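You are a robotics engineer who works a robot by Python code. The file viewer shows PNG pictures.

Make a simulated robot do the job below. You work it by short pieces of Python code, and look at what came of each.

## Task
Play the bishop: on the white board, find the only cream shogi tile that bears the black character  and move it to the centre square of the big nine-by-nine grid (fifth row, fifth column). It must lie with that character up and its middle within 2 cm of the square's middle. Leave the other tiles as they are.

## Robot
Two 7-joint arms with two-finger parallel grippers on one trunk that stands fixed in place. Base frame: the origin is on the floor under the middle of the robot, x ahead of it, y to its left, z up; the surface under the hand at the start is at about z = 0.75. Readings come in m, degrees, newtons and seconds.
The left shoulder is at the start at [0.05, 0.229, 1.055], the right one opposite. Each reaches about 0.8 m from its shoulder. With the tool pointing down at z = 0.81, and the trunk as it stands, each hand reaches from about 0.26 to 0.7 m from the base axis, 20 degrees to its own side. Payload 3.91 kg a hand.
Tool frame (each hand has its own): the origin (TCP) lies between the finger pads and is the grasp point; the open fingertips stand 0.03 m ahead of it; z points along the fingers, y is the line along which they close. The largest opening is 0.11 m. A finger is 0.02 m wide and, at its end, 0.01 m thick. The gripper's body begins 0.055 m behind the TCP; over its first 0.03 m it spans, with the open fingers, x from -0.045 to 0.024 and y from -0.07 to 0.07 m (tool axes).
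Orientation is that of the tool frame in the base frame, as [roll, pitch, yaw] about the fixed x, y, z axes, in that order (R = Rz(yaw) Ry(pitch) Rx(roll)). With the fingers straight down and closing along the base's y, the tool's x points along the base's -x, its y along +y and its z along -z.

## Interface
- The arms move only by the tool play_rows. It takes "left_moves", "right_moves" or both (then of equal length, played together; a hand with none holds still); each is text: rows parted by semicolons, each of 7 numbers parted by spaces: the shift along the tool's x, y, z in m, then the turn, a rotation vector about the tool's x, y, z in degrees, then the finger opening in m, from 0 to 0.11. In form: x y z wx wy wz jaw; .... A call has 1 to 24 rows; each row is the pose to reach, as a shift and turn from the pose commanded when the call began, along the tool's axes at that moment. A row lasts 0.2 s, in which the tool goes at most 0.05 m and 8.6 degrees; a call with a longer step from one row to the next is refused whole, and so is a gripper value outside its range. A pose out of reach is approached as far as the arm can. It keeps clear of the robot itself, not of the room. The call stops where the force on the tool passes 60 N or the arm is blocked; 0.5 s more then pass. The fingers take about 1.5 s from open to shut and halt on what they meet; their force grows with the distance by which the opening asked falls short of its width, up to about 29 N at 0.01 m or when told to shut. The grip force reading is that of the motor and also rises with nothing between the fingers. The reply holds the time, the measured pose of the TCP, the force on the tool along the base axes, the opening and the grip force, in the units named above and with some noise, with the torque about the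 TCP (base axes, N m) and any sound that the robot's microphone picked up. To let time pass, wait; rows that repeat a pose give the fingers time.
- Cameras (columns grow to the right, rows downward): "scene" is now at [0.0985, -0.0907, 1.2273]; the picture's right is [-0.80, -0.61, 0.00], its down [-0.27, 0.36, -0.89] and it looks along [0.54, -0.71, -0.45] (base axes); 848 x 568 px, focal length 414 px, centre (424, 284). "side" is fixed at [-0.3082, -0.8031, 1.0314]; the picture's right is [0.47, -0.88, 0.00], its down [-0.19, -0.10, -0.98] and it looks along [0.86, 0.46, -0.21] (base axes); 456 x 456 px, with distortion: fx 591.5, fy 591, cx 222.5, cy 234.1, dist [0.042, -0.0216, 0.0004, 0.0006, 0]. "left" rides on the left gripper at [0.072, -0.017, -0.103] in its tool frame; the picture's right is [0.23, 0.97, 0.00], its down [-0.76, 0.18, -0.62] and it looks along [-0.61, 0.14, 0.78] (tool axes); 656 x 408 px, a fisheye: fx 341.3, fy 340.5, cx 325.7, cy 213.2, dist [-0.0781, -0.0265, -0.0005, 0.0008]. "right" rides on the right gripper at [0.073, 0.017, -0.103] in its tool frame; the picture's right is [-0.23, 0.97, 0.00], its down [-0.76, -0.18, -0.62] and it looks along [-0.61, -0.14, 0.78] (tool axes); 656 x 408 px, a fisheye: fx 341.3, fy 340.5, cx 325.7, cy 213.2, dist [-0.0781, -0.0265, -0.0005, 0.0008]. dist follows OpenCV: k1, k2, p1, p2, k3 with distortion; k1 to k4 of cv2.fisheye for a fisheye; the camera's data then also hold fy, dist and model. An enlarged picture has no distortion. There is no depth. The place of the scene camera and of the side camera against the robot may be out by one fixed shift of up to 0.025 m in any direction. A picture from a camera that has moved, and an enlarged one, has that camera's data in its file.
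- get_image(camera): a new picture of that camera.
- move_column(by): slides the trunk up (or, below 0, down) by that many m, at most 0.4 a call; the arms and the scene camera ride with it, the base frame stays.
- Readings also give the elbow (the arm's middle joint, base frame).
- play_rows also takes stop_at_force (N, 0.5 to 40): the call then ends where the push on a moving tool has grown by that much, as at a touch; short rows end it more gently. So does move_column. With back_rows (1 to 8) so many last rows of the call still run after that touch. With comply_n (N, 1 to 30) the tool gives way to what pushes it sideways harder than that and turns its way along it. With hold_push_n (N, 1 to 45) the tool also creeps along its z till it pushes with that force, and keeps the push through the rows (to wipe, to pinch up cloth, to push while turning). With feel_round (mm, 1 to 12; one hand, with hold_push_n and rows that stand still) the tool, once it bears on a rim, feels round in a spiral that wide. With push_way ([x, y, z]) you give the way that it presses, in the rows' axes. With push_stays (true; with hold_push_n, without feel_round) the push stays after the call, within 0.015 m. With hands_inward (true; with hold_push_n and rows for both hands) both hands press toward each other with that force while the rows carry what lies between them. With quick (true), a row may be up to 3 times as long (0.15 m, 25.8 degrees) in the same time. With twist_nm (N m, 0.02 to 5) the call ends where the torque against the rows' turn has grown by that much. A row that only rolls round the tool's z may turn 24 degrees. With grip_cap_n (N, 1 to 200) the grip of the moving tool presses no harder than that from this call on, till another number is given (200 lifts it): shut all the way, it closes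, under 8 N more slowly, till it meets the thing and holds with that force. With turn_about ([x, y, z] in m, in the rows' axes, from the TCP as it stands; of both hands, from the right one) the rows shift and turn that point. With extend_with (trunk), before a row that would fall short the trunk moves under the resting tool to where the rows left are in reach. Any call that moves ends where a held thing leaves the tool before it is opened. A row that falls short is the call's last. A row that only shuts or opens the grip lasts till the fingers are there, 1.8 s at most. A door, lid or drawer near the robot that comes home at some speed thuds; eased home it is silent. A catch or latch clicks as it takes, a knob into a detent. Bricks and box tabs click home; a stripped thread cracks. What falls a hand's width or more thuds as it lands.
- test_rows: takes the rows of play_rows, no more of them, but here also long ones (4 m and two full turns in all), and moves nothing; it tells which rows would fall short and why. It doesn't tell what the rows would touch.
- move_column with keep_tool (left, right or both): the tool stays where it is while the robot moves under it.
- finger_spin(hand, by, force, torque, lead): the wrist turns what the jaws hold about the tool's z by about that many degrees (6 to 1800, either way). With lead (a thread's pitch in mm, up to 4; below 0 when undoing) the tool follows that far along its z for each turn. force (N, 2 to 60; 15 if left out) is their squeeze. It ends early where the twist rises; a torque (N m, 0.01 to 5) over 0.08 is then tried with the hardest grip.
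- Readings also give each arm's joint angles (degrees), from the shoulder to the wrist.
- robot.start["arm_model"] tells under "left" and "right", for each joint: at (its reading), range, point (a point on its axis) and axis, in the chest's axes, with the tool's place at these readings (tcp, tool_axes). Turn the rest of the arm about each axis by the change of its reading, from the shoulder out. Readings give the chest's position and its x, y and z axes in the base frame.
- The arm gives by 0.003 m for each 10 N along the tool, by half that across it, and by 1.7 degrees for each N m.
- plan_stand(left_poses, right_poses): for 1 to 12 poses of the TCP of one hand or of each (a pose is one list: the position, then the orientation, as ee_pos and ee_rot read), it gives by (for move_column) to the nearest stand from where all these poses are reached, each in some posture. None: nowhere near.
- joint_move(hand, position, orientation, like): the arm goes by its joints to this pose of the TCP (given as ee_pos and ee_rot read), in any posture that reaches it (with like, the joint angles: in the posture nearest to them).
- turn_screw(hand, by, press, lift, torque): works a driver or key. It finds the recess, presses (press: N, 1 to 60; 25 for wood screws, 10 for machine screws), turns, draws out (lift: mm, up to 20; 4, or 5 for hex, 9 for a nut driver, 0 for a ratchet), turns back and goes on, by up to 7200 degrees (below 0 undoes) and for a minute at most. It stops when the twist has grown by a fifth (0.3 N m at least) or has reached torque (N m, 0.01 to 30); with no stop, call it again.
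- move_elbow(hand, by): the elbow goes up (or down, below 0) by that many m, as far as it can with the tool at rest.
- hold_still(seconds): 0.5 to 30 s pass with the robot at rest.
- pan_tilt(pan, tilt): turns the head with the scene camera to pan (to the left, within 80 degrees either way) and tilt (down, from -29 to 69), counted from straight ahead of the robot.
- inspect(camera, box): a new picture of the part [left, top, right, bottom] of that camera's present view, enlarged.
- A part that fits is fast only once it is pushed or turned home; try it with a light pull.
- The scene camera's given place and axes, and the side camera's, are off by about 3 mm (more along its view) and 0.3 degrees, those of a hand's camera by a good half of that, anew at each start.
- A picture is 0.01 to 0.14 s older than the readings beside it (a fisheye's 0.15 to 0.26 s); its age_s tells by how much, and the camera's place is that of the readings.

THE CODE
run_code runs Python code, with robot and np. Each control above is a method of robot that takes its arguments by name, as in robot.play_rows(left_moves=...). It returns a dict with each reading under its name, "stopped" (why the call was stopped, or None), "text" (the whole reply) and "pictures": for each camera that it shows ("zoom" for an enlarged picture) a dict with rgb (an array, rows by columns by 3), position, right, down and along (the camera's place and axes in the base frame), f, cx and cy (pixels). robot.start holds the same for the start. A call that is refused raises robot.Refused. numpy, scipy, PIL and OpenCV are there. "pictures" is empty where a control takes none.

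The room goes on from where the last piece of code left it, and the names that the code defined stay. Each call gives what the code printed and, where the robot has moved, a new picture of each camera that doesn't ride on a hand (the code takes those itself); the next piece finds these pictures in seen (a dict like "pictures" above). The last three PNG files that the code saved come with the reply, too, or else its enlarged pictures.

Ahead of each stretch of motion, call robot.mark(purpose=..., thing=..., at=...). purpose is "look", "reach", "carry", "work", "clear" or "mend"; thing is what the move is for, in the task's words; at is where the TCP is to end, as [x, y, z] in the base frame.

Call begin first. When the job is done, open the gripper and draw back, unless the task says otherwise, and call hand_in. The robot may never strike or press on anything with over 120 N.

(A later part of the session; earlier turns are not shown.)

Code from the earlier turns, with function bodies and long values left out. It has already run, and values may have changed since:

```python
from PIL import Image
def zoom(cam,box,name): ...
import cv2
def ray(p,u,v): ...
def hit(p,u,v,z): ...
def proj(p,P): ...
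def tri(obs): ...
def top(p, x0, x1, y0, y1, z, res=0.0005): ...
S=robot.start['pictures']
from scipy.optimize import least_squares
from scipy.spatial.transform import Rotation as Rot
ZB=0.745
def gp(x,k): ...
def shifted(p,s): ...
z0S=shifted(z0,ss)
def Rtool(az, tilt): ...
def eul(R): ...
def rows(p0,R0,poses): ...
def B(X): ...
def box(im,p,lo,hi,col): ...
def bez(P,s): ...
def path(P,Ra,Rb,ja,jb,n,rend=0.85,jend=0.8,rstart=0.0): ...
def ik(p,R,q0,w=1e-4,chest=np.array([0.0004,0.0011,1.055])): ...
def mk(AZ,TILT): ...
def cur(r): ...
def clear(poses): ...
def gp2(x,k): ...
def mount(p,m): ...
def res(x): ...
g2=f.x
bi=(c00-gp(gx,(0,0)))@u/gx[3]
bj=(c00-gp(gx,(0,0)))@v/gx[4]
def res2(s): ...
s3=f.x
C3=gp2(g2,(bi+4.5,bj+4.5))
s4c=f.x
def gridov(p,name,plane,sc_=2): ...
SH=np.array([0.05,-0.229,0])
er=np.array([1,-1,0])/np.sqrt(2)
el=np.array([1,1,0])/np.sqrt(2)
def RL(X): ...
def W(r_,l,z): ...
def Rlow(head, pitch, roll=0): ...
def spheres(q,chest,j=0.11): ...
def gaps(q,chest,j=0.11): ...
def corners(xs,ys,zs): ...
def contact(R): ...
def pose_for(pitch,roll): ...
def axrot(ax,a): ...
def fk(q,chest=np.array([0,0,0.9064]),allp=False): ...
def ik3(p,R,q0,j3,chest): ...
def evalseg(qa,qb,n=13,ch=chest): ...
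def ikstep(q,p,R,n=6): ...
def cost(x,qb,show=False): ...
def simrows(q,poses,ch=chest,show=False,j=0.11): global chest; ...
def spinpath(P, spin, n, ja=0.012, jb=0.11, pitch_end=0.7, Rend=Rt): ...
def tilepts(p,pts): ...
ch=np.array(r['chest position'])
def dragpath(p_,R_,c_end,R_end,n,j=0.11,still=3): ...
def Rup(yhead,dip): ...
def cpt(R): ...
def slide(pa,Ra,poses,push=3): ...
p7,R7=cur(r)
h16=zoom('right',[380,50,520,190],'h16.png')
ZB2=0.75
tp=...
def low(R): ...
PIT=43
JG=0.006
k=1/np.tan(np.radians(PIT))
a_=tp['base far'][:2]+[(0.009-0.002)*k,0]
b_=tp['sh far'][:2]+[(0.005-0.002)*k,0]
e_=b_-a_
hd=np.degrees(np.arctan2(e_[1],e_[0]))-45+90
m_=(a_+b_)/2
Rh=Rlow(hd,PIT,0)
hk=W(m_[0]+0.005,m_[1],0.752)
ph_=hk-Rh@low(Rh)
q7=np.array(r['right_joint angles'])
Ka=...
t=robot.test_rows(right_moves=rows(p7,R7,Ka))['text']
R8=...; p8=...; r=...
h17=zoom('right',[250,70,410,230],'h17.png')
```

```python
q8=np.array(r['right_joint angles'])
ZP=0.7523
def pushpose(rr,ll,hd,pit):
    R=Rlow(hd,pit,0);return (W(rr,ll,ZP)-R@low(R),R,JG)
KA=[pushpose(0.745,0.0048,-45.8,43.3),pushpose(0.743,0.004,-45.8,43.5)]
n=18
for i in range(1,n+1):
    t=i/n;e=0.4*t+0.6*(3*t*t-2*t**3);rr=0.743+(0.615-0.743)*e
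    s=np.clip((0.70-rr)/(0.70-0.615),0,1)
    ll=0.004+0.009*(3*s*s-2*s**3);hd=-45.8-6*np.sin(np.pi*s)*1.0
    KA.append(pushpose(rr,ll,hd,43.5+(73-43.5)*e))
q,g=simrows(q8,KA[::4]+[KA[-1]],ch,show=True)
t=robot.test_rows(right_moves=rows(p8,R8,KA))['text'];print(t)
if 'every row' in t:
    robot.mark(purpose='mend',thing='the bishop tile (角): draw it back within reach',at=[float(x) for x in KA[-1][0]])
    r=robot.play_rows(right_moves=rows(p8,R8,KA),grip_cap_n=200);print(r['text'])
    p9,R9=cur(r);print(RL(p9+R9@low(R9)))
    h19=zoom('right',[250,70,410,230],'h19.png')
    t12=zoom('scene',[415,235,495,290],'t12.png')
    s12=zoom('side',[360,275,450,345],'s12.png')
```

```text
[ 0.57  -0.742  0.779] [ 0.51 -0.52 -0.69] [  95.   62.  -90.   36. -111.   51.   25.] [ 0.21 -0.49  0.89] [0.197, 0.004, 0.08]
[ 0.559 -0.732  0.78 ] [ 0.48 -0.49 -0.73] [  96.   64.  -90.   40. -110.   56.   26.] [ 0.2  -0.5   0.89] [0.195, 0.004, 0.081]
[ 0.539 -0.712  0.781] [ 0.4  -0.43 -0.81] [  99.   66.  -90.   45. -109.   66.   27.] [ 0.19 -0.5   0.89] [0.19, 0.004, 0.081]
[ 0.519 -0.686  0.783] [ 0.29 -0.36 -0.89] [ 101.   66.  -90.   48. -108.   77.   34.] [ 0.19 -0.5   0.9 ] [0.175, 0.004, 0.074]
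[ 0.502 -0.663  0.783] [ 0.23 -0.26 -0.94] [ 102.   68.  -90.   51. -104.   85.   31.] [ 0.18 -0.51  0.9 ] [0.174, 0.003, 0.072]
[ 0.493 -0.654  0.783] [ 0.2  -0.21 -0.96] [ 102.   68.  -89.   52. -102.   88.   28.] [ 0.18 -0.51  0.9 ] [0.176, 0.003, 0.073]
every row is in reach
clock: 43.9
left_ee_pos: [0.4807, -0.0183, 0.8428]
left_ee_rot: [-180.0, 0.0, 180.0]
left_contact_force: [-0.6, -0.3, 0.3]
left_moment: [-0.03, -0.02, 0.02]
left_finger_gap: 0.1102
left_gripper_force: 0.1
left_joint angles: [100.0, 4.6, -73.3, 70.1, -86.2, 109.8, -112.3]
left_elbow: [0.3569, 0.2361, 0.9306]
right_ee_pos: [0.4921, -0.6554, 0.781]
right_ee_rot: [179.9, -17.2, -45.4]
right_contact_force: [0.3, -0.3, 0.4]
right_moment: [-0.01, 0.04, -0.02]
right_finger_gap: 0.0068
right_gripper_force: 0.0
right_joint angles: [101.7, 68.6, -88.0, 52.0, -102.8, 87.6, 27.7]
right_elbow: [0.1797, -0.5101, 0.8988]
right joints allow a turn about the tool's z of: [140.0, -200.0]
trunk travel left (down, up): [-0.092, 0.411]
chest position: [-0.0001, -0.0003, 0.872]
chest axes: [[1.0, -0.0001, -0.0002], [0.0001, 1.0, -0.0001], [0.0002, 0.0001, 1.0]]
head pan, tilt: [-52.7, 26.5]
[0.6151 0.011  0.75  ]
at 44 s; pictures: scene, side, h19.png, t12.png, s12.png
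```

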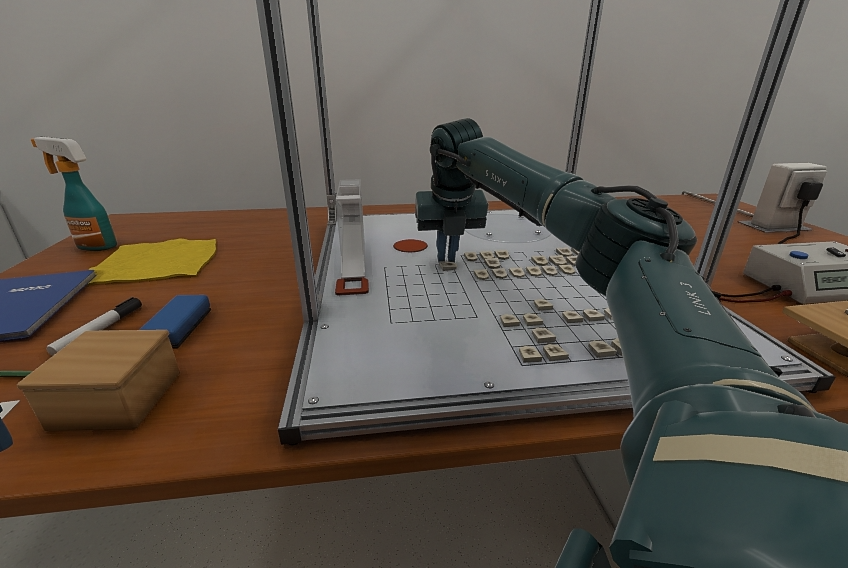

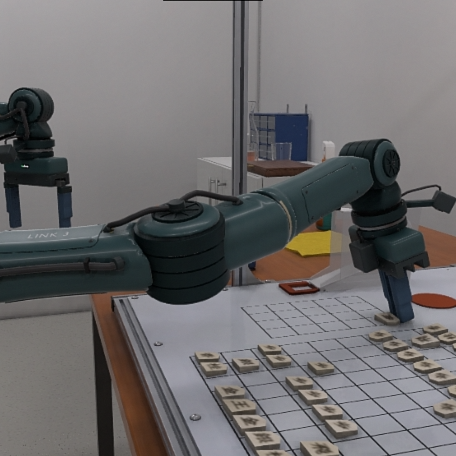

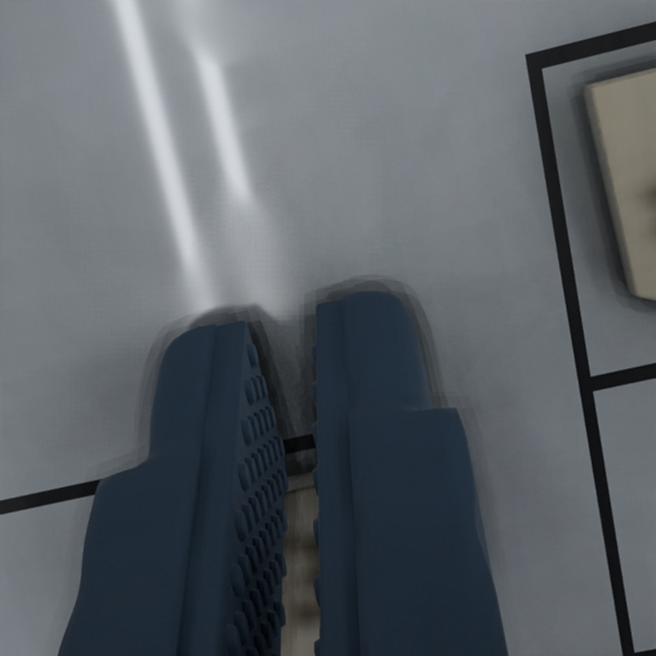

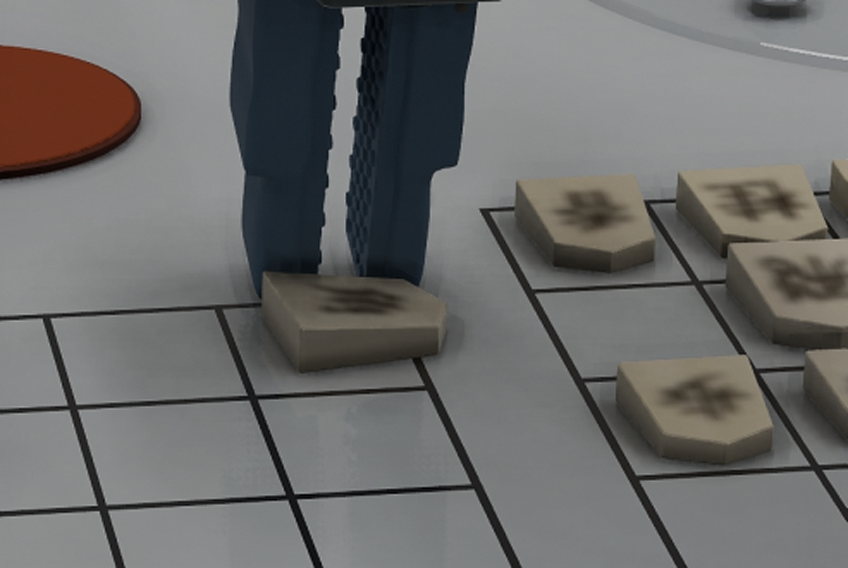

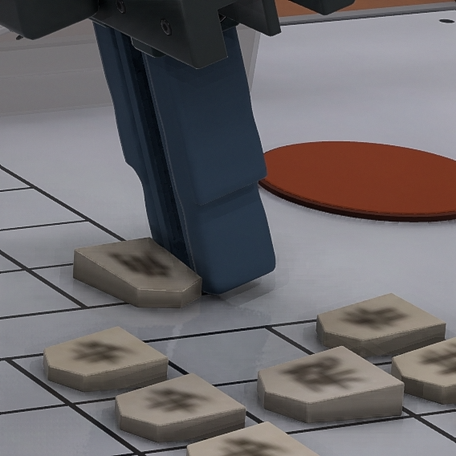

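```python
def fitcam(p,obs,s0):
    f=least_squares(lambda s:np.r_[np.concatenate([proj(shifted(p,s),gp2(g2,k))-obs[k] for k in obs]),(s[:3]-s0[:3])/0.001,(s[3:]-s0[3:])/0.001],s0);return shifted(p,f.x),np.abs(f.fun[:-6]).max()
ZG=g2[5]
t12S,e=fitcam(t12,{(5,2):(47,317),(5,3):(218,307),(4,3):(254,396),(4,4):(427,387),(3,4):(473,487),(3,3):(292,496),(bi+9,bj):(483,209)},s3);print(e)
P={n:RL(hit(t12S,*a,ZG+z)) for n,a,z in [('bn',(301,371),0),('bf',(263,272),0.009),('sn',(438,354),0),('tip',(446,304),0.0047),('sf',(410,279),0.005),('bnt',(300,331),0.009)]};print(P)
b=((P['bn']+P['bnt'])/2+P['bf'])/2;ax=P['tip']-b;th=np.degrees(np.arctan2(ax[1],ax[0]))-45;m=(b+P['tip'])/2;print('heading',th,'mid',m)
q9=np.array(r['right_joint angles']);lp=RL(p9+R9@low(R9));print('pusher',lp)
D0=0.0135;ZP=0.7515
def pose_from_tile(rr,ll,hd,pit):
    a=np.radians(hd+45);return pushpose(rr+D0*np.cos(a),ll+D0*np.sin(a),hd,pit)
HF=37.0;RAD=0.055;tgtc=RL(C3)
a=np.radians(HF+45);start=np.array([lp[0]-D0,lp[1]])
l_arc=start[1]-RAD*(1-np.cos(a));Ls2=(l_arc-tgtc[1])/np.sin(a);r_arc=tgtc[0]+Ls2*np.cos(a);Ls1=start[0]-(r_arc+RAD*np.sin(a));La=RAD*a
print(Ls1,La,Ls2)
def along(s):
    if s<Ls1:return start[0]-s,start[1],-45.
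    if s<Ls1+La:
        b=(s-Ls1)/RAD;return start[0]-Ls1-RAD*np.sin(b),start[1]-RAD*(1-np.cos(b)),np.degrees(b)-45
    d=s-Ls1-La;return r_arc-d*np.cos(a),l_arc-d*np.sin(a),HF
S1=Ls1+La+0.015;n=22;KB=[]
for i in range(1,n+1):
    t=i/n;e=0.7*t+0.3*(3*t*t-2*t**3);KB.append(pose_from_tile(*along(S1*e),73+3*e))
print(np.round([np.degrees(Rot.from_matrix(x[1].T@y[1]).magnitude()) for x,y in zip([(p9,R9)]+KB[:-1],KB)],1))
pend=pose_from_tile(*along(Ls1+La+Ls2),76)
q,g=simrows(q9,KB[::3]+[pend],ch,show=True)
t=robot.test_rows(right_moves=rows(p9,R9,KB+[pend]))['text'];print(t)
```

```text
4.458969036130611
{'bn': array([0.5883, 0.0205, 0.7486]), 'bf': array([0.6097, 0.0235, 0.7576]), 'sn': array([ 0.5922, -0.0035,  0.7486]), 'tip': array([ 0.6021, -0.0067,  0.7533]), 'sf': array([ 0.6128, -0.0026,  0.7536]), 'bnt': array([0.5845, 0.0215, 0.7576])}
heading -127.03621293928123 mid [0.600075 0.007775 0.754325]
pusher [0.6151 0.011  0.75  ]
0.04429566610499269 0.07871434926494426 0.12315303744750956
[0.5 0.1 0.1 0.1 0.1 0.1 0.1 3.4 7.4 7.5 7.5 7.5 7.5 7.4 7.2 7.  6.8 6.5
 6.1 0.3 0.1 0.1]
[ 0.489 -0.652  0.782] [ 0.21 -0.21 -0.96] [ 102.   70.  -88.   54. -103.   88.   28.] [ 0.17 -0.51  0.9 ] [0.177, 0.002, 0.075]
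[ 0.477 -0.641  0.782] [ 0.2  -0.2  -0.96] [ 102.   73.  -88.   60. -102.   89.   31.] [ 0.16 -0.52  0.9 ] [0.171, 0.002, 0.075]
[ 0.464 -0.627  0.783] [ 0.2  -0.2  -0.96] [ 102.   76.  -88.   67. -102.   91.   35.] [ 0.14 -0.53  0.89] [0.165, 0.002, 0.078]
[ 0.45  -0.611  0.783] [ 0.24 -0.12 -0.96] [102.  81. -87.  74. -98.  90.  19.] [ 0.12 -0.53  0.89] [0.158, 0.002, 0.097]
[ 0.431 -0.6    0.783] [ 0.26 -0.02 -0.97] [102.  84. -86.  77. -92.  91.  -4.] [ 0.1  -0.54  0.88] [0.17, 0.002, 0.104]
[ 0.41  -0.598  0.783] [ 0.24  0.08 -0.97] [103.  87. -86.  76. -86.  94. -27.] [ 0.08 -0.54  0.88] [0.183, 0.002, 0.101]
[ 0.391 -0.602  0.783] [ 0.2   0.15 -0.97] [103.  88. -85.  74. -83.  98. -49.] [ 0.08 -0.54  0.88] [0.177, 0.002, 0.112]
[ 0.379 -0.611  0.782] [ 0.19  0.15 -0.97] [103.  89. -85.  74. -84.  99. -51.] [ 0.07 -0.54  0.88] [0.17, 0.002, 0.125]
[ 0.293 -0.676  0.782] [ 0.19  0.15 -0.97] [105.  98. -83.  69. -87. 104. -65.] [ 0.02 -0.54  0.87] [0.096, 0.002, 0.231]
every row is in reach
at 44 s; pictures: scene, side
```

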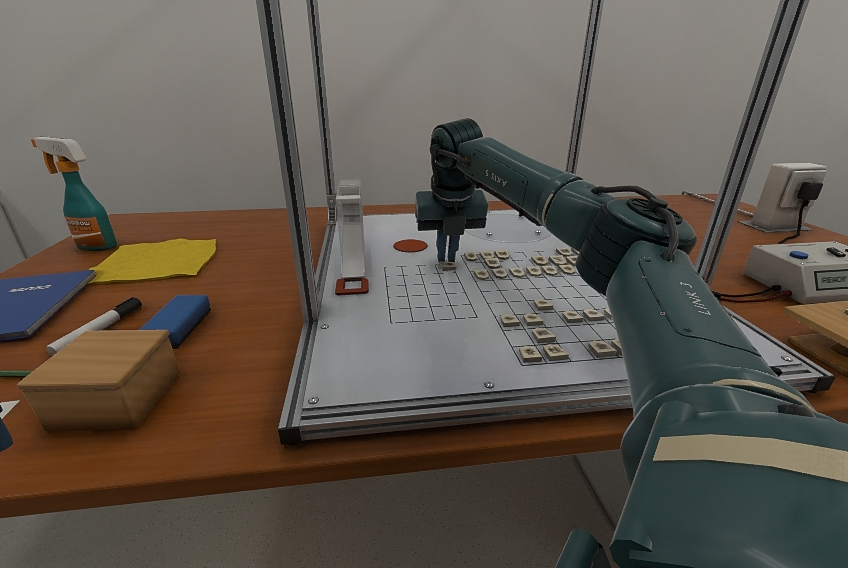

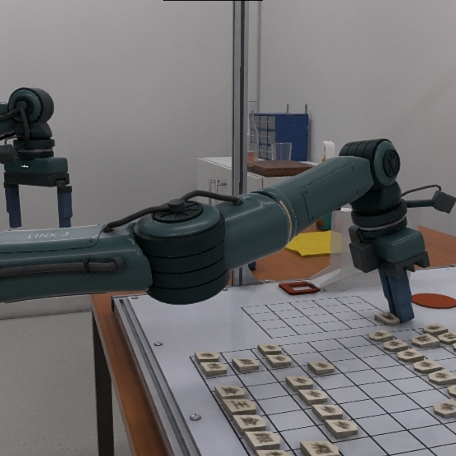

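```python
robot.mark(purpose='carry',thing='the bishop tile (角), slid to the centre square',at=[float(x) for x in pend[0]])
r=robot.play_rows(right_moves=rows(p9,R9,KB));print(r['text'])
p10,R10=cur(r);print(RL(p10+R10@low(R10)))
h20=zoom('right',[200,50,460,310],'h20.png')
t13=zoom('scene',[450,255,560,330],'t13.png')
s13=zoom('side',[310,310,410,400],'s13.png')
```

```text
clock: 48.7
left_ee_pos: [0.4806, -0.0183, 0.8428]
left_ee_rot: [-180.0, 0.0, 180.0]
left_contact_force: [-0.2, -0.2, -0.6]
left_moment: [-0.02, 0.0, -0.01]
left_finger_gap: 0.1102
left_gripper_force: 0.0
left_joint angles: [100.0, 4.6, -73.3, 70.1, -86.2, 109.8, -112.3]
left_elbow: [0.3569, 0.2361, 0.9306]
right_ee_pos: [0.3784, -0.6108, 0.7825]
right_ee_rot: [180.0, -14.2, 37.1]
right_contact_force: [-0.2, -0.7, 1.0]
right_moment: [0.0, 0.02, 0.02]
right_finger_gap: 0.0068
right_gripper_force: 0.1
right_joint angles: [98.5, 89.6, -80.2, 74.1, -83.6, 98.6, -50.6]
right_elbow: [0.0704, -0.5395, 0.8778]
right joints allow a turn about the tool's z of: [220.0, -120.0]
trunk travel left (down, up): [-0.092, 0.411]
chest position: [-0.0002, -0.0003, 0.872]
chest axes: [[1.0, 0.0, 0.0], [0.0, 1.0, 0.0], [0.0, 0.0, 1.0]]
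head pan, tilt: [-52.7, 26.5]
[ 0.5021 -0.0383  0.7515]
at 49 s; pictures: scene, side, h20.png, t13.png, s13.png
```

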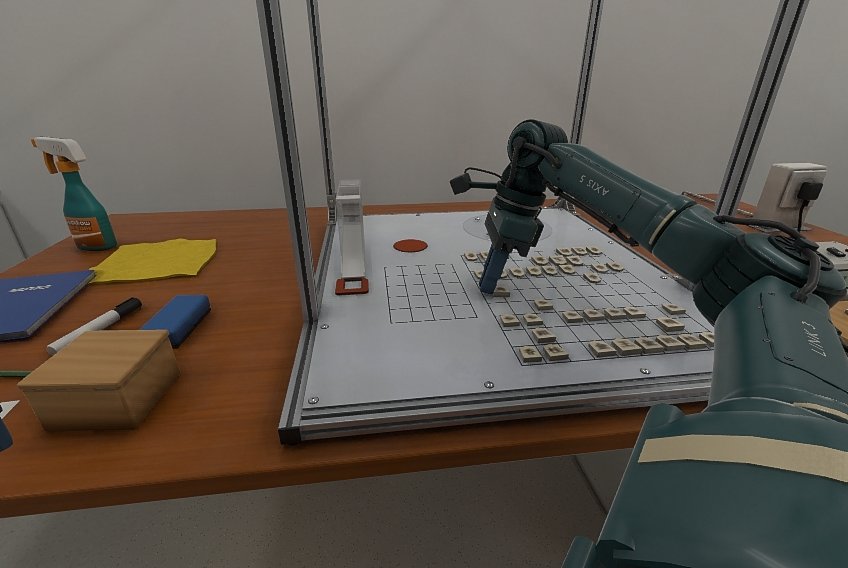

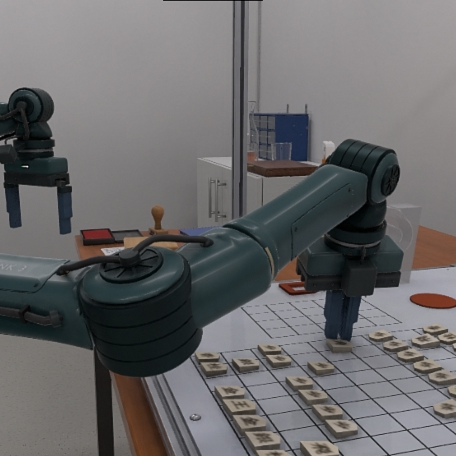

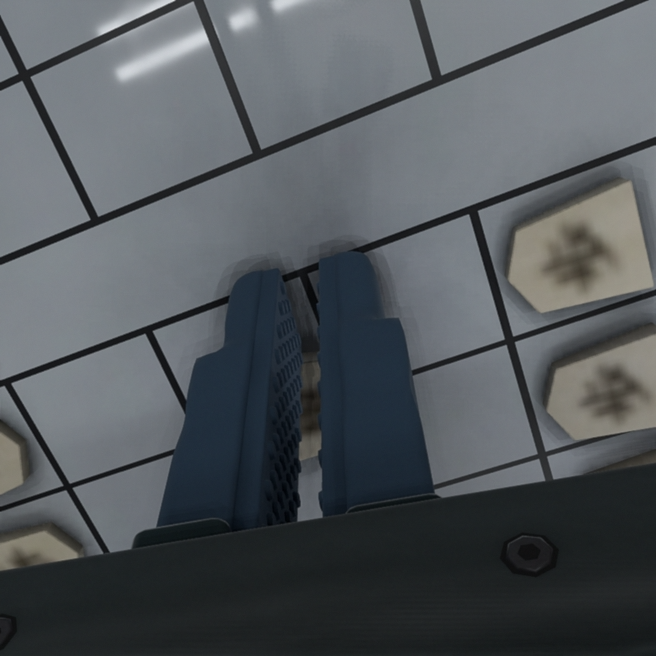

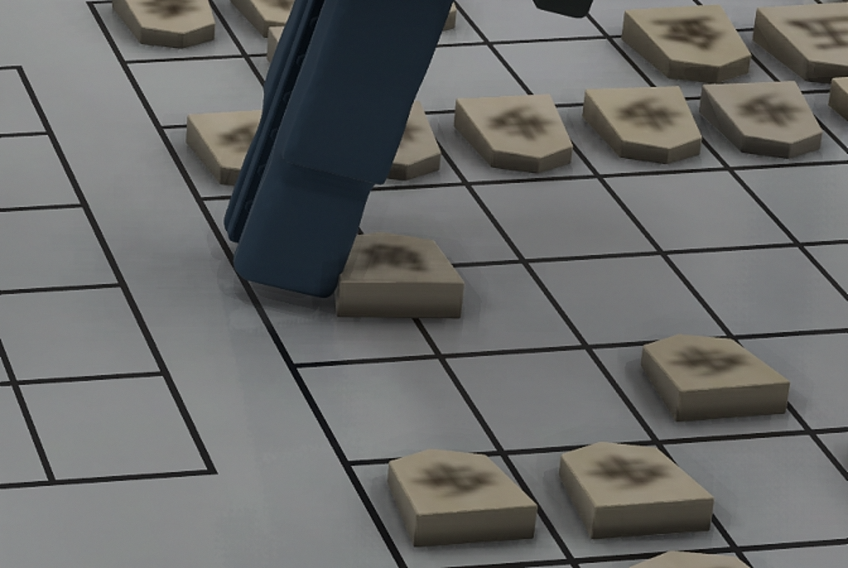

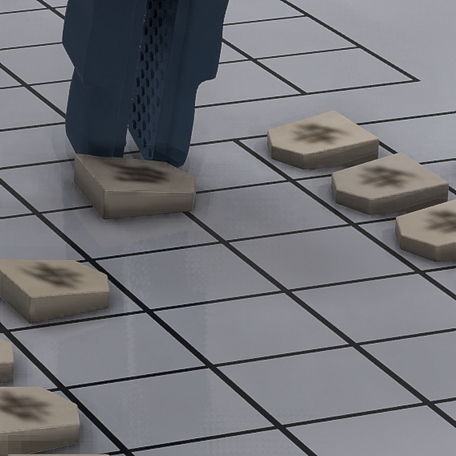

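```python
ob={(bi+9,bj):(90,3),(bi+4,bj):(296,365),(bi+4,bj+1):(441,356),(bi+4,bj+2):(585,347),(bi+5,bj+2):(524,261),(bi+5,bj+3):(662,253),(bi+5,bj+4):(800,244),(bi+3,bj):(350,464),(bi+6,bj+3):(598,177),(bi+6,bj):(202,199)}
t13S,e=fitcam(t13,ob,s3);print(e)
P={n:RL(hit(t13S,*a,ZG+z)) for n,a,z in [('bl',(336,318),0),('br',(462,317),0),('tip',(389,233),0.0047),('sr',(432,239),0.005)]};print(P)
b=(P['bl']+P['br'])/2;e_=P['bl']-P['br'];nrm=np.array([e_[1],-e_[0]]);nrm/=np.linalg.norm(nrm)
m=b[:2]+0.014*nrm;print('tile mid',m,'heading',np.degrees(np.arctan2(nrm[1],nrm[0]))-45,'goal',tgtc)
dv=tgtc[:2]-m;print(dv,np.degrees(np.arctan2(-dv[1],-dv[0]))-45)
Dv=dv[0]*er+dv[1]*el
n=14;KC=[]
for i in range(1,n+1):
    t=i/n;e=0.25*t+0.75*(3*t*t-2*t**3);KC.append((p10+e*Dv,R10,JG))
t=robot.test_rows(right_moves=rows(p10,R10,KC))['text'];print(t)
if 'every row' in t and abs(np.linalg.norm(dv)-0.107)<0.015:
    robot.mark(purpose='carry',thing='the bishop tile (角), slid to the centre square',at=[float(x) for x in KC[-1][0]])
    r=robot.play_rows(right_moves=rows(p10,R10,KC));print(r['text'])
    p11,R11=cur(r)
    t14=zoom('scene',[510,255,620,330],'t14.png')
    s14=zoom('side',[340,335,440,425],'s14.png')
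```

```text
3.359629725454397
{'bl': array([ 0.4849, -0.0378,  0.7486]), 'br': array([ 0.4821, -0.063 ,  0.7486]), 'tip': array([ 0.5114, -0.0564,  0.7533]), 'sr': array([ 0.507 , -0.0642,  0.7536])}
tile mid [ 0.49741437 -0.05194604] heading -51.34019174590996 goal [ 0.4857 -0.1583  0.7486]
[-0.01171437 -0.10635396] 38.71448481906977
every row is in reach
clock: 51.9
left_ee_pos: [0.4806, -0.0183, 0.8429]
left_ee_rot: [-180.0, 0.0, 180.0]
left_contact_force: [0.3, 0.2, 0.6]
left_moment: [0.01, 0.0, 0.03]
left_finger_gap: 0.1102
left_gripper_force: 0.0
left_joint angles: [100.0, 4.6, -73.3, 70.1, -86.2, 109.8, -112.3]
left_elbow: [0.3569, 0.2361, 0.9306]
right_ee_pos: [0.2946, -0.6772, 0.785]
right_ee_rot: [180.0, -14.2, 37.1]
right_contact_force: [0.1, -0.5, 0.0]
right_moment: [-0.02, 0.0, 0.0]
right_finger_gap: 0.0068
right_gripper_force: 0.2
right_joint angles: [97.8, 98.1, -76.6, 68.2, -85.5, 103.3, -64.6]
right_elbow: [0.024, -0.5383, 0.8719]
right joints allow a turn about the tool's z of: [230.0, -100.0]
trunk travel left (down, up): [-0.091, 0.412]
chest position: [-0.0002, -0.0003, 0.872]
chest axes: [[1.0, 0.0, 0.0], [0.0, 1.0, 0.0], [0.0, 0.0, 1.0]]
head pan, tilt: [-52.7, 26.5]
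at 52 s; pictures: scene, side, t14.png, s14.png
```

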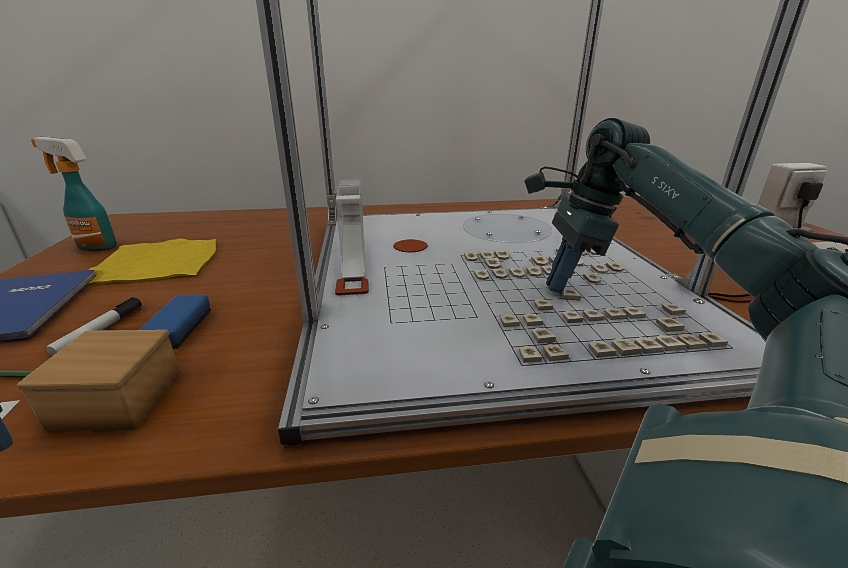

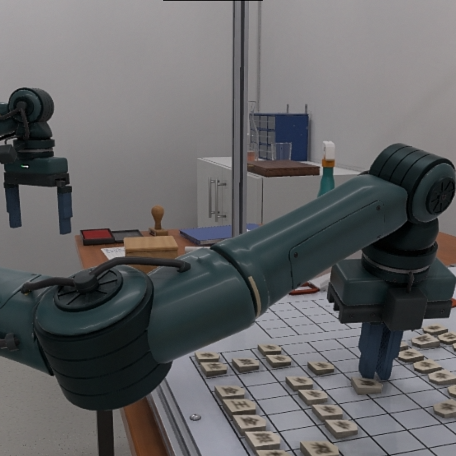

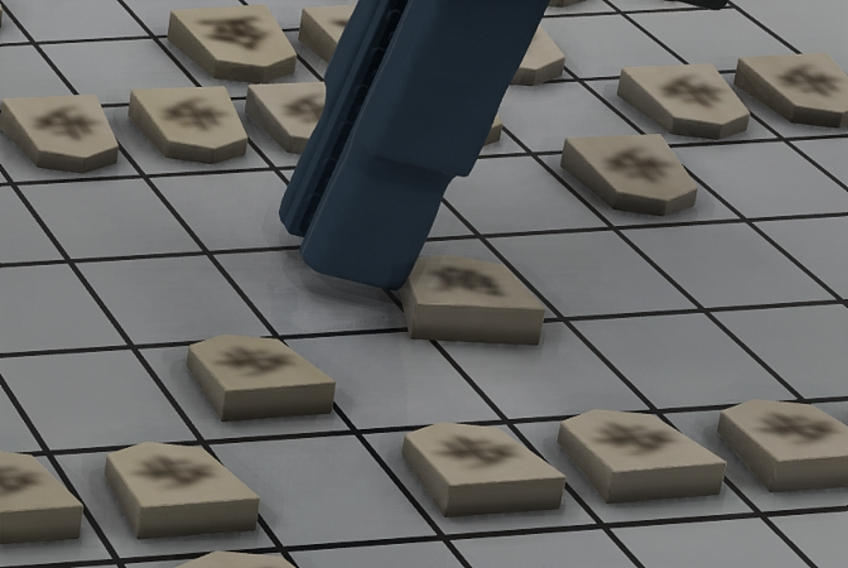

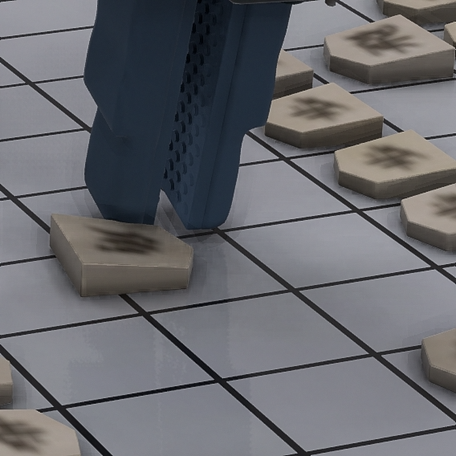

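```python
for nm,p,s0 in (('t14',t14,s3),('s14',s14,s4c)):
    pS=shifted(p,s0);im=p['rgb'].copy()
    for i in (4,5):
        for j in (4,5):
            q=proj(pS,gp2(g2,(bi+i,bj+j)));print(nm,i,j,q.round(0));cv2.circle(im,tuple(int(round(t)) for t in q),4,(255,0,0),-1)
    cv2.circle(im,tuple(int(round(t)) for t in proj(pS,C3+[0,0,0.007])),4,(0,255,0),-1)
    Image.fromarray(im).save(nm+'b.png')
ob={(bi+4,bj+5):(563,319),(bi+4,bj+6):(706,310),(bi+5,bj+5):(481,237),(bi+5,bj+6):(613,228),(bi+5,bj+3):(209,253),(bi+5,bj+2):(70,261),(bi+4,bj+2):(133,347),(bi+3,bj+3):(356,429),(bi+3,bj+2):(203,440)}
t14S,e=fitcam(t14,ob,s3);print(e)
P={n:RL(hit(t14S,*a,ZG+z)) for n,a,z in [('bl',(412,338),0),('br',(539,345),0),('blt',(415,305),0.009),('brt',(544,311),0.009),('tip',(459,256),0.0047),('sr',(504,263),0.005)]};print(P)
b=(P['bl']+P['br']+P['blt']+P['brt'])/4;m=(b+P['tip'])/2;print('mid',m,'offset',(m-tgtc)[:2],np.linalg.norm((m-tgtc)[:2]))
```

```text
t14 4 4 [422. 328.]
t14 4 5 [565. 319.]
t14 5 4 [345. 244.]
t14 5 5 [481. 236.]
s14 4 4 [ 65. 249.]
s14 4 5 [131. 309.]
s14 5 4 [208. 228.]
s14 5 5 [280. 286.]
1.6135777533713735
{'bl': array([ 0.4632, -0.1396,  0.7486]), 'br': array([ 0.4572, -0.1631,  0.7486]), 'blt': array([ 0.4603, -0.1375,  0.7576]), 'brt': array([ 0.4547, -0.1613,  0.7576]), 'tip': array([ 0.4874, -0.1598,  0.7533]), 'sr': array([ 0.4827, -0.1672,  0.7536])}
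mid [ 0.473125  -0.1550875  0.7532   ] offset [-0.012575   0.0032125] 0.012978859011870039
at 52 s; pictures: t14b.png, s14b.png
```

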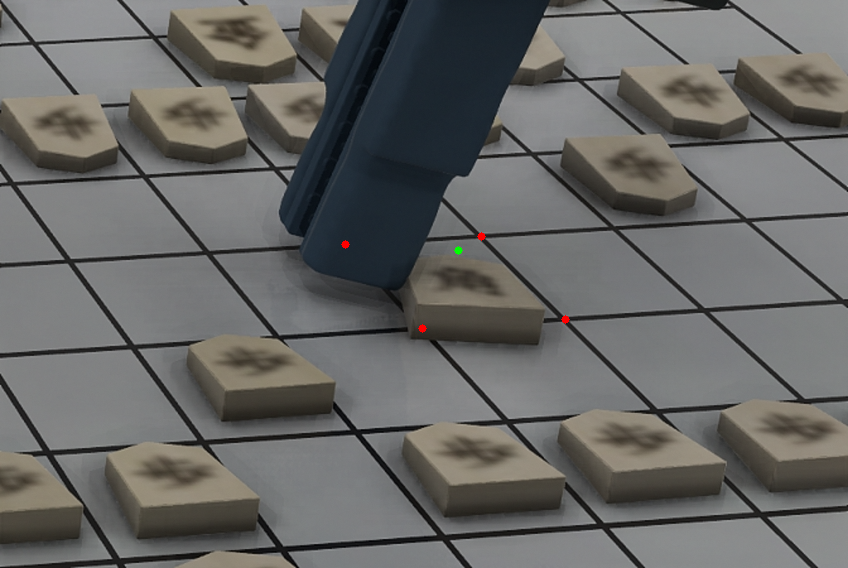

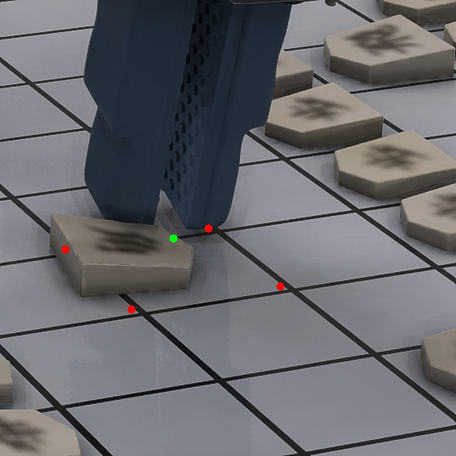

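```python
cn=np.array([-0.0075,-0.0105,0.0275])-0.0025*R11[2]
c0=RL(p11+R11@cn);print(c0)
ctr=np.array([0.4735,-0.1548])
wp=[(c0[0],c0[1]+0.001,c0[2]+0.006),(c0[0],c0[1]-0.002,0.7655),((c0[0]+ctr[0])/2,ctr[1]+0.006,0.766),(ctr[0],ctr[1],0.763),(ctr[0],ctr[1],0.759),(ctr[0],ctr[1],0.755)]
KD=[(W(*w)-R11@cn,R11,JG) for w in wp]
robot.mark(purpose='mend',thing='the bishop tile (角): ease it off the line into the centre square',at=[float(x) for x in W(tgtc[0],tgtc[1],0.757)-R11@cn])
r=robot.play_rows(right_moves=rows(p11,R11,KD),stop_at_force=2.0);p12,R12=cur(r);c1=p12+R12@cn;print(r['stopped'],RL(c1),r['right_contact_force'])
if r['stopped'] and RL(c1)[2]>0.7545 and np.linalg.norm(RL(c1)[:2]-ctr)<0.004:
    Dv=0.0125*er-0.0033*el;KE=[(p12,R12,JG)]*2
    for e in (0.1,0.3,0.55,0.78,0.93,1.0):
        R=Rot.from_euler('z',11*e,degrees=True).as_matrix()@R12;KE.append((c1+e*Dv-R@cn,R,JG))
    r=slide(p12,R12,KE);print(r['stopped'],r['right_contact_force']);p12,R12=cur(r);print(RL(p12+R12@cn))
t15=zoom('scene',[510,255,620,330],'t15.png')
s15=zoom('side',[340,335,440,425],'s15.png')
```

```text
[ 0.4794 -0.143   0.754 ]
stopped in row 6 (right hand): the force on the tool changed by as much as was asked; the commanded pose now lies on the row's line, as far along as the tool got [ 0.4738 -0.1541  0.7579] [-0.4, 0.1, 0.0]
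None [-0.8, 0.0, 2.5]
[ 0.4867 -0.1557  0.7586]
at 56 s; pictures: scene, side, t15.png, s15.png
```

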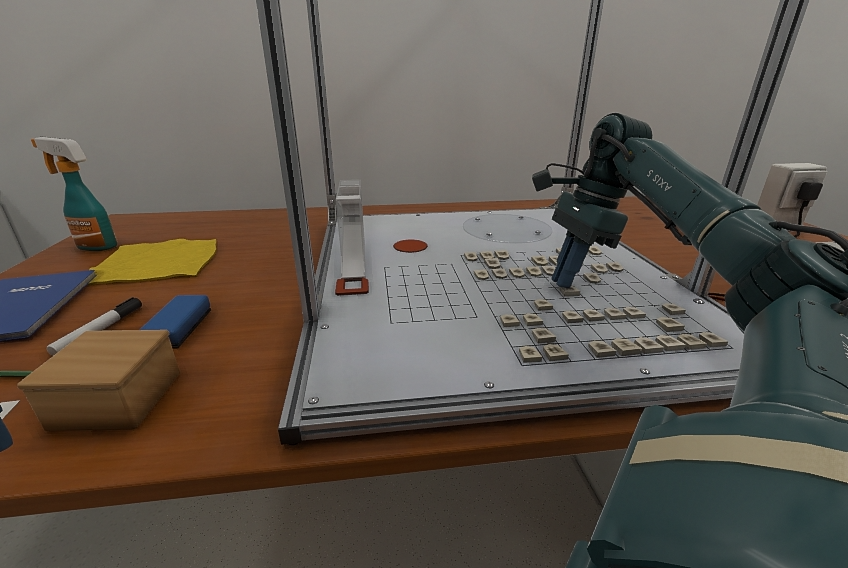

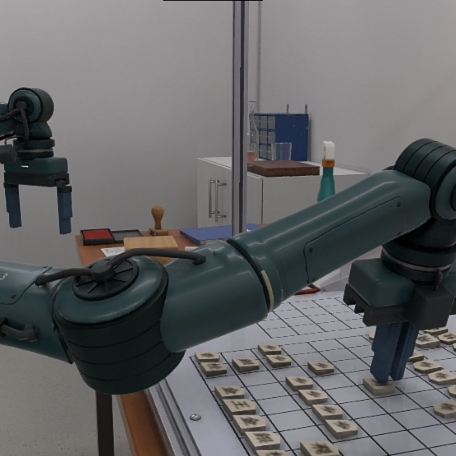

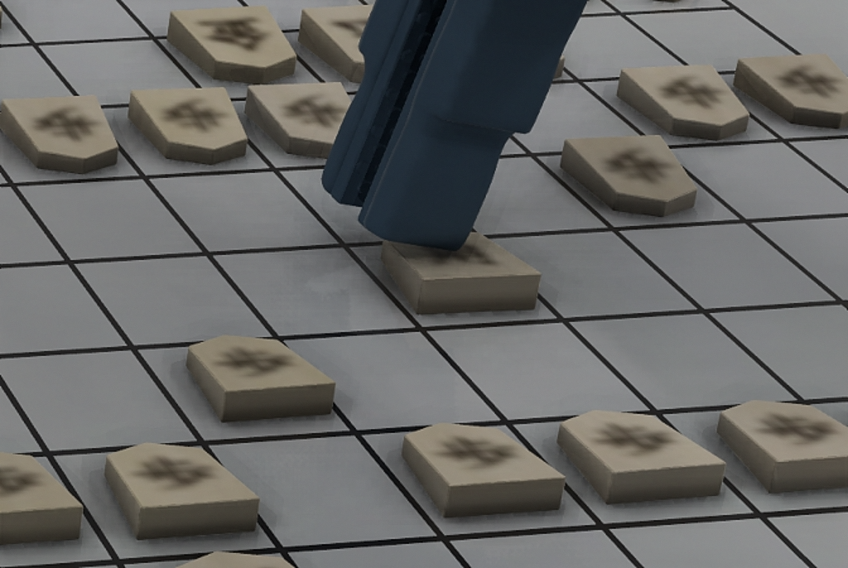

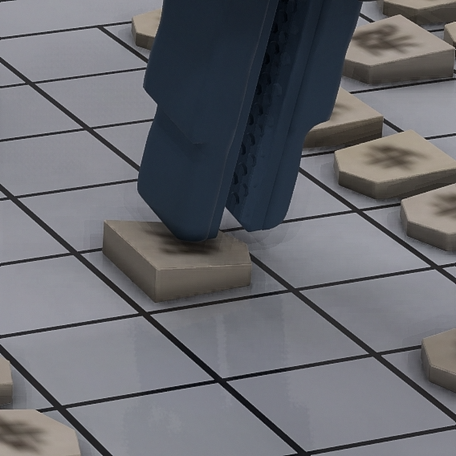

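```python
q12=np.array(r['right_joint angles'])
Rend=Rlow(20,75,0);pend_=np.array([0.33,-0.61,0.89])
KF=[(p12+[0,0,0.005],R12,JG),(p12+[0,0,0.016],R12,JG)]+path([p12+[0,0,0.016],p12+[0,0,0.08],pend_],R12,Rend,JG,0.11,9,jend=0.8,rend=1.0)
q,g=simrows(q12,KF[::2],ch,show=True)
t=robot.test_rows(right_moves=rows(p12,R12,KF))['text'];print(t)
if 'every row' in t:
    robot.mark(purpose='clear',thing='the bishop tile (角)',at=[float(x) for x in pend_])
    r=robot.play_rows(right_moves=rows(p12,R12,KF));print(r['text'])
    t16=zoom('scene',[455,225,745,375],'t16.png')
    t17=zoom('scene',[540,270,600,312],'t17.png')
    HF_=robot.get_image(camera='right')['pictures']['right'];Image.fromarray(HF_['rgb']).save('hf.png')
```

```text
[ 0.292 -0.69   0.795] [ 0.16  0.18 -0.97] [ 97.  94. -73.  60. -88. 109. -80.] [ 0.05 -0.54  0.88] [0.089, 0.014, 0.239]
[ 0.292 -0.69   0.814] [ 0.17  0.18 -0.97] [ 99.  92. -70.  59. -91. 112. -78.] [ 0.05 -0.54  0.88] [0.089, 0.033, 0.243]
[ 0.296 -0.682  0.842] [ 0.19  0.16 -0.97] [102.  91. -66.  60. -94. 116. -69.] [ 0.06 -0.54  0.88] [0.094, 0.062, 0.245]
[ 0.308 -0.658  0.869] [ 0.21  0.13 -0.97] [104.  90. -64.  66. -94. 118. -55.] [ 0.06 -0.54  0.88] [0.117, 0.069, 0.238]
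[ 0.321 -0.629  0.884] [ 0.23  0.11 -0.97] [104.  90. -64.  72. -92. 118. -40.] [ 0.06 -0.54  0.89] [0.147, 0.07, 0.225]
[ 0.33 -0.61  0.89] [ 0.24  0.09 -0.97] [105.  90. -64.  77. -91. 117. -32.] [ 0.07 -0.54  0.89] [0.164, 0.07, 0.217]
every row is in reach
clock: 58.9
left_ee_pos: [0.4806, -0.0183, 0.8433]
left_ee_rot: [-180.0, 0.0, 180.0]
left_contact_force: [0.2, -0.1, -0.2]
left_moment: [-0.01, -0.01, 0.0]
left_finger_gap: 0.1102
left_gripper_force: 0.0
left_joint angles: [99.0, 4.7, -72.7, 70.7, -87.2, 109.8, -112.1]
left_elbow: [0.359, 0.2319, 0.9334]
right_ee_pos: [0.33, -0.6074, 0.8862]
right_ee_rot: [179.5, -15.0, 20.0]
right_contact_force: [0.1, 0.0, -0.3]
right_moment: [0.01, -0.01, -0.02]
right_finger_gap: 0.1096
right_gripper_force: 0.0
right_joint angles: [97.7, 91.4, -59.0, 78.6, -89.9, 115.1, -31.1]
right_elbow: [0.0551, -0.5391, 0.8893]
right joints allow a turn about the tool's z of: [200.0, -140.0]
trunk travel left (down, up): [-0.091, 0.412]
chest position: [0.0005, 0.0007, 0.8769]
chest axes: [[1.0, 0.0, 0.0001], [0.0, 1.0, 0.0], [-0.0001, 0.0, 1.0]]
head pan, tilt: [-52.7, 26.5]
at 59 s; pictures: scene, side, t16.png, t17.png, hf.png
```

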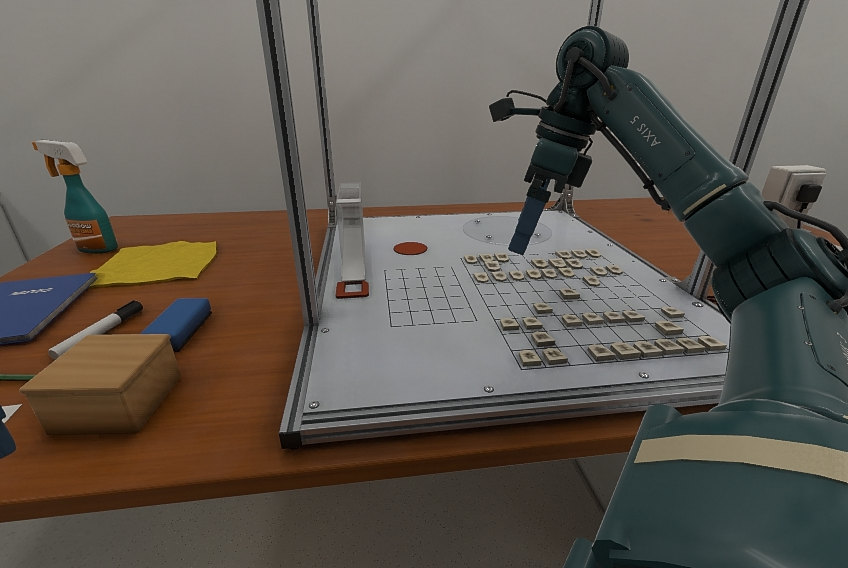

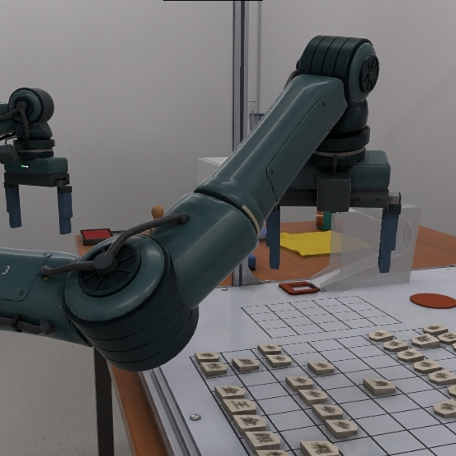

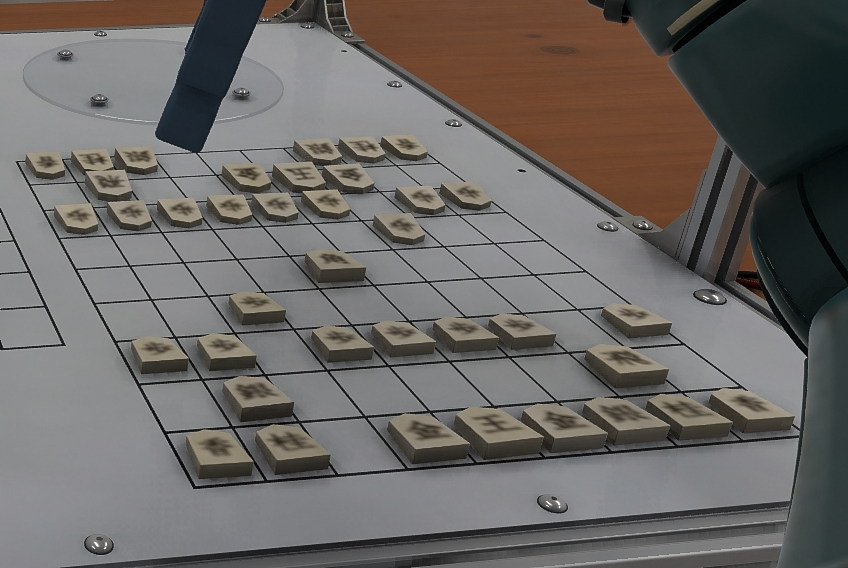

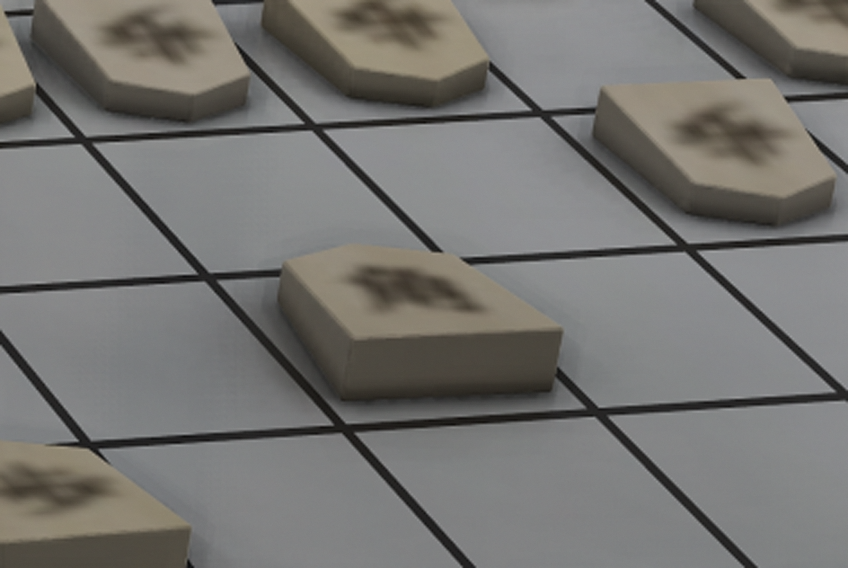

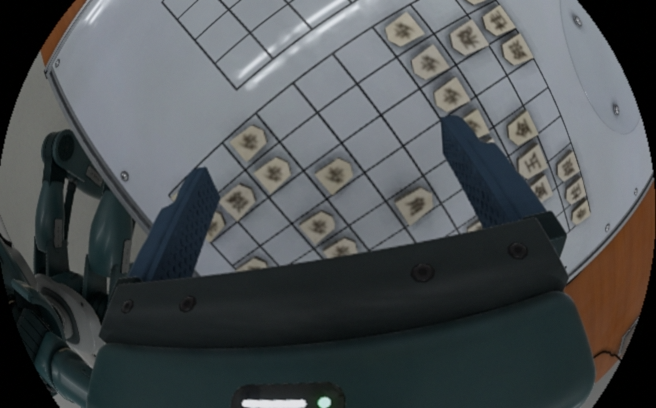

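```python
Hm=cv2.getPerspectiveTransform(np.float32([(344,428),(594,411),(683,245),(204,275)]),np.float32([(0,0),(0.0298,0),(0.0596,0.0373),(0,0.0373)]))
pts=cv2.perspectiveTransform(np.float32([[(342,399),(553,391)]]),Hm)[0];b=pts.mean(0);e_=pts[1]-pts[0];n_=np.array([-e_[1],e_[0]])/np.linalg.norm(e_)
print('offset from the square middle',(b+0.0145*n_-[0.0149,0.01865]).round(4),'turn',np.degrees(np.arctan2(e_[1],e_[0])).round(1))
def toprl(p,z):
    rr=np.arange(0.68,0.29,-0.0006);ll=np.arange(0.02,-0.33,-0.0006);A_,B_=np.meshgrid(rr,ll,indexing='ij')
    X=SH+A_[...,None]*er+B_[...,None]*el+np.array([0,0,z]);uv=proj(p,X).astype(np.float32)
    return cv2.remap(p['rgb'],uv[...,0],uv[...,1],cv2.INTER_CUBIC)
hz=zoom('right',[380,172,450,242],'hz.png')
Image.fromarray(np.hstack([toprl(z0S,ZB+0.007),toprl(S['right'],ZG+0.007),toprl(shifted(t16,s3),ZG+0.007)])).save('cmp.png')
```

```text
offset from the square middle [0.001  0.0016] turn -3.2
at 59 s; pictures: hz.png, cmp.png
```

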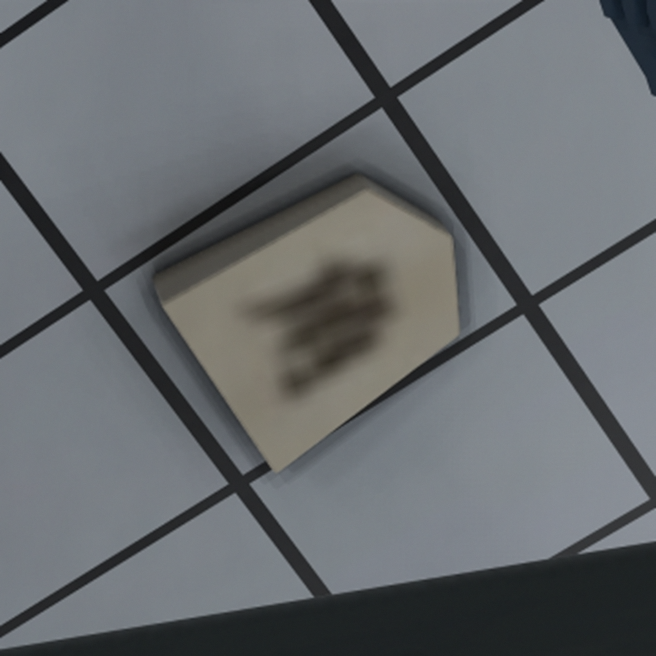

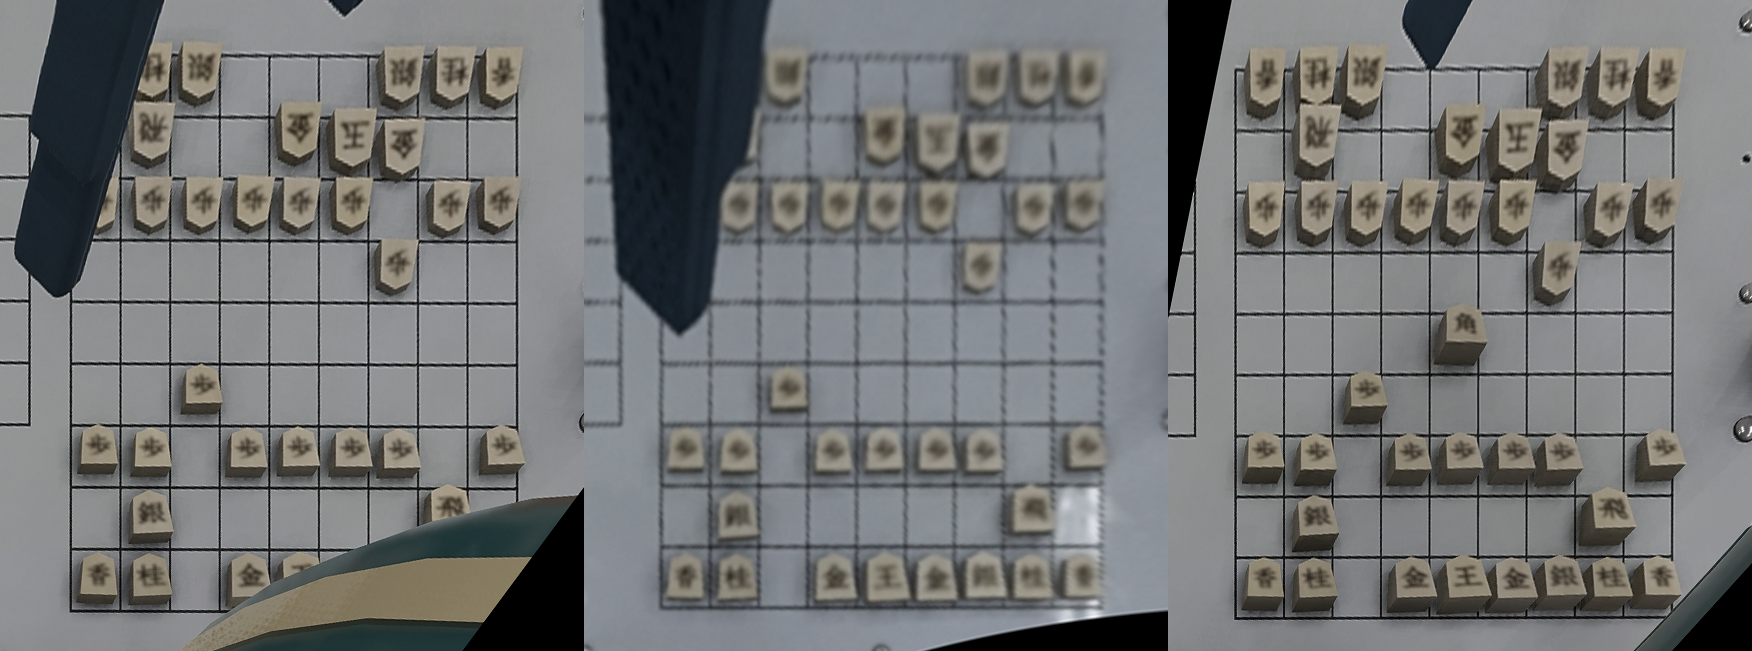

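Request:
hand_in()

```text
Handed in.
```

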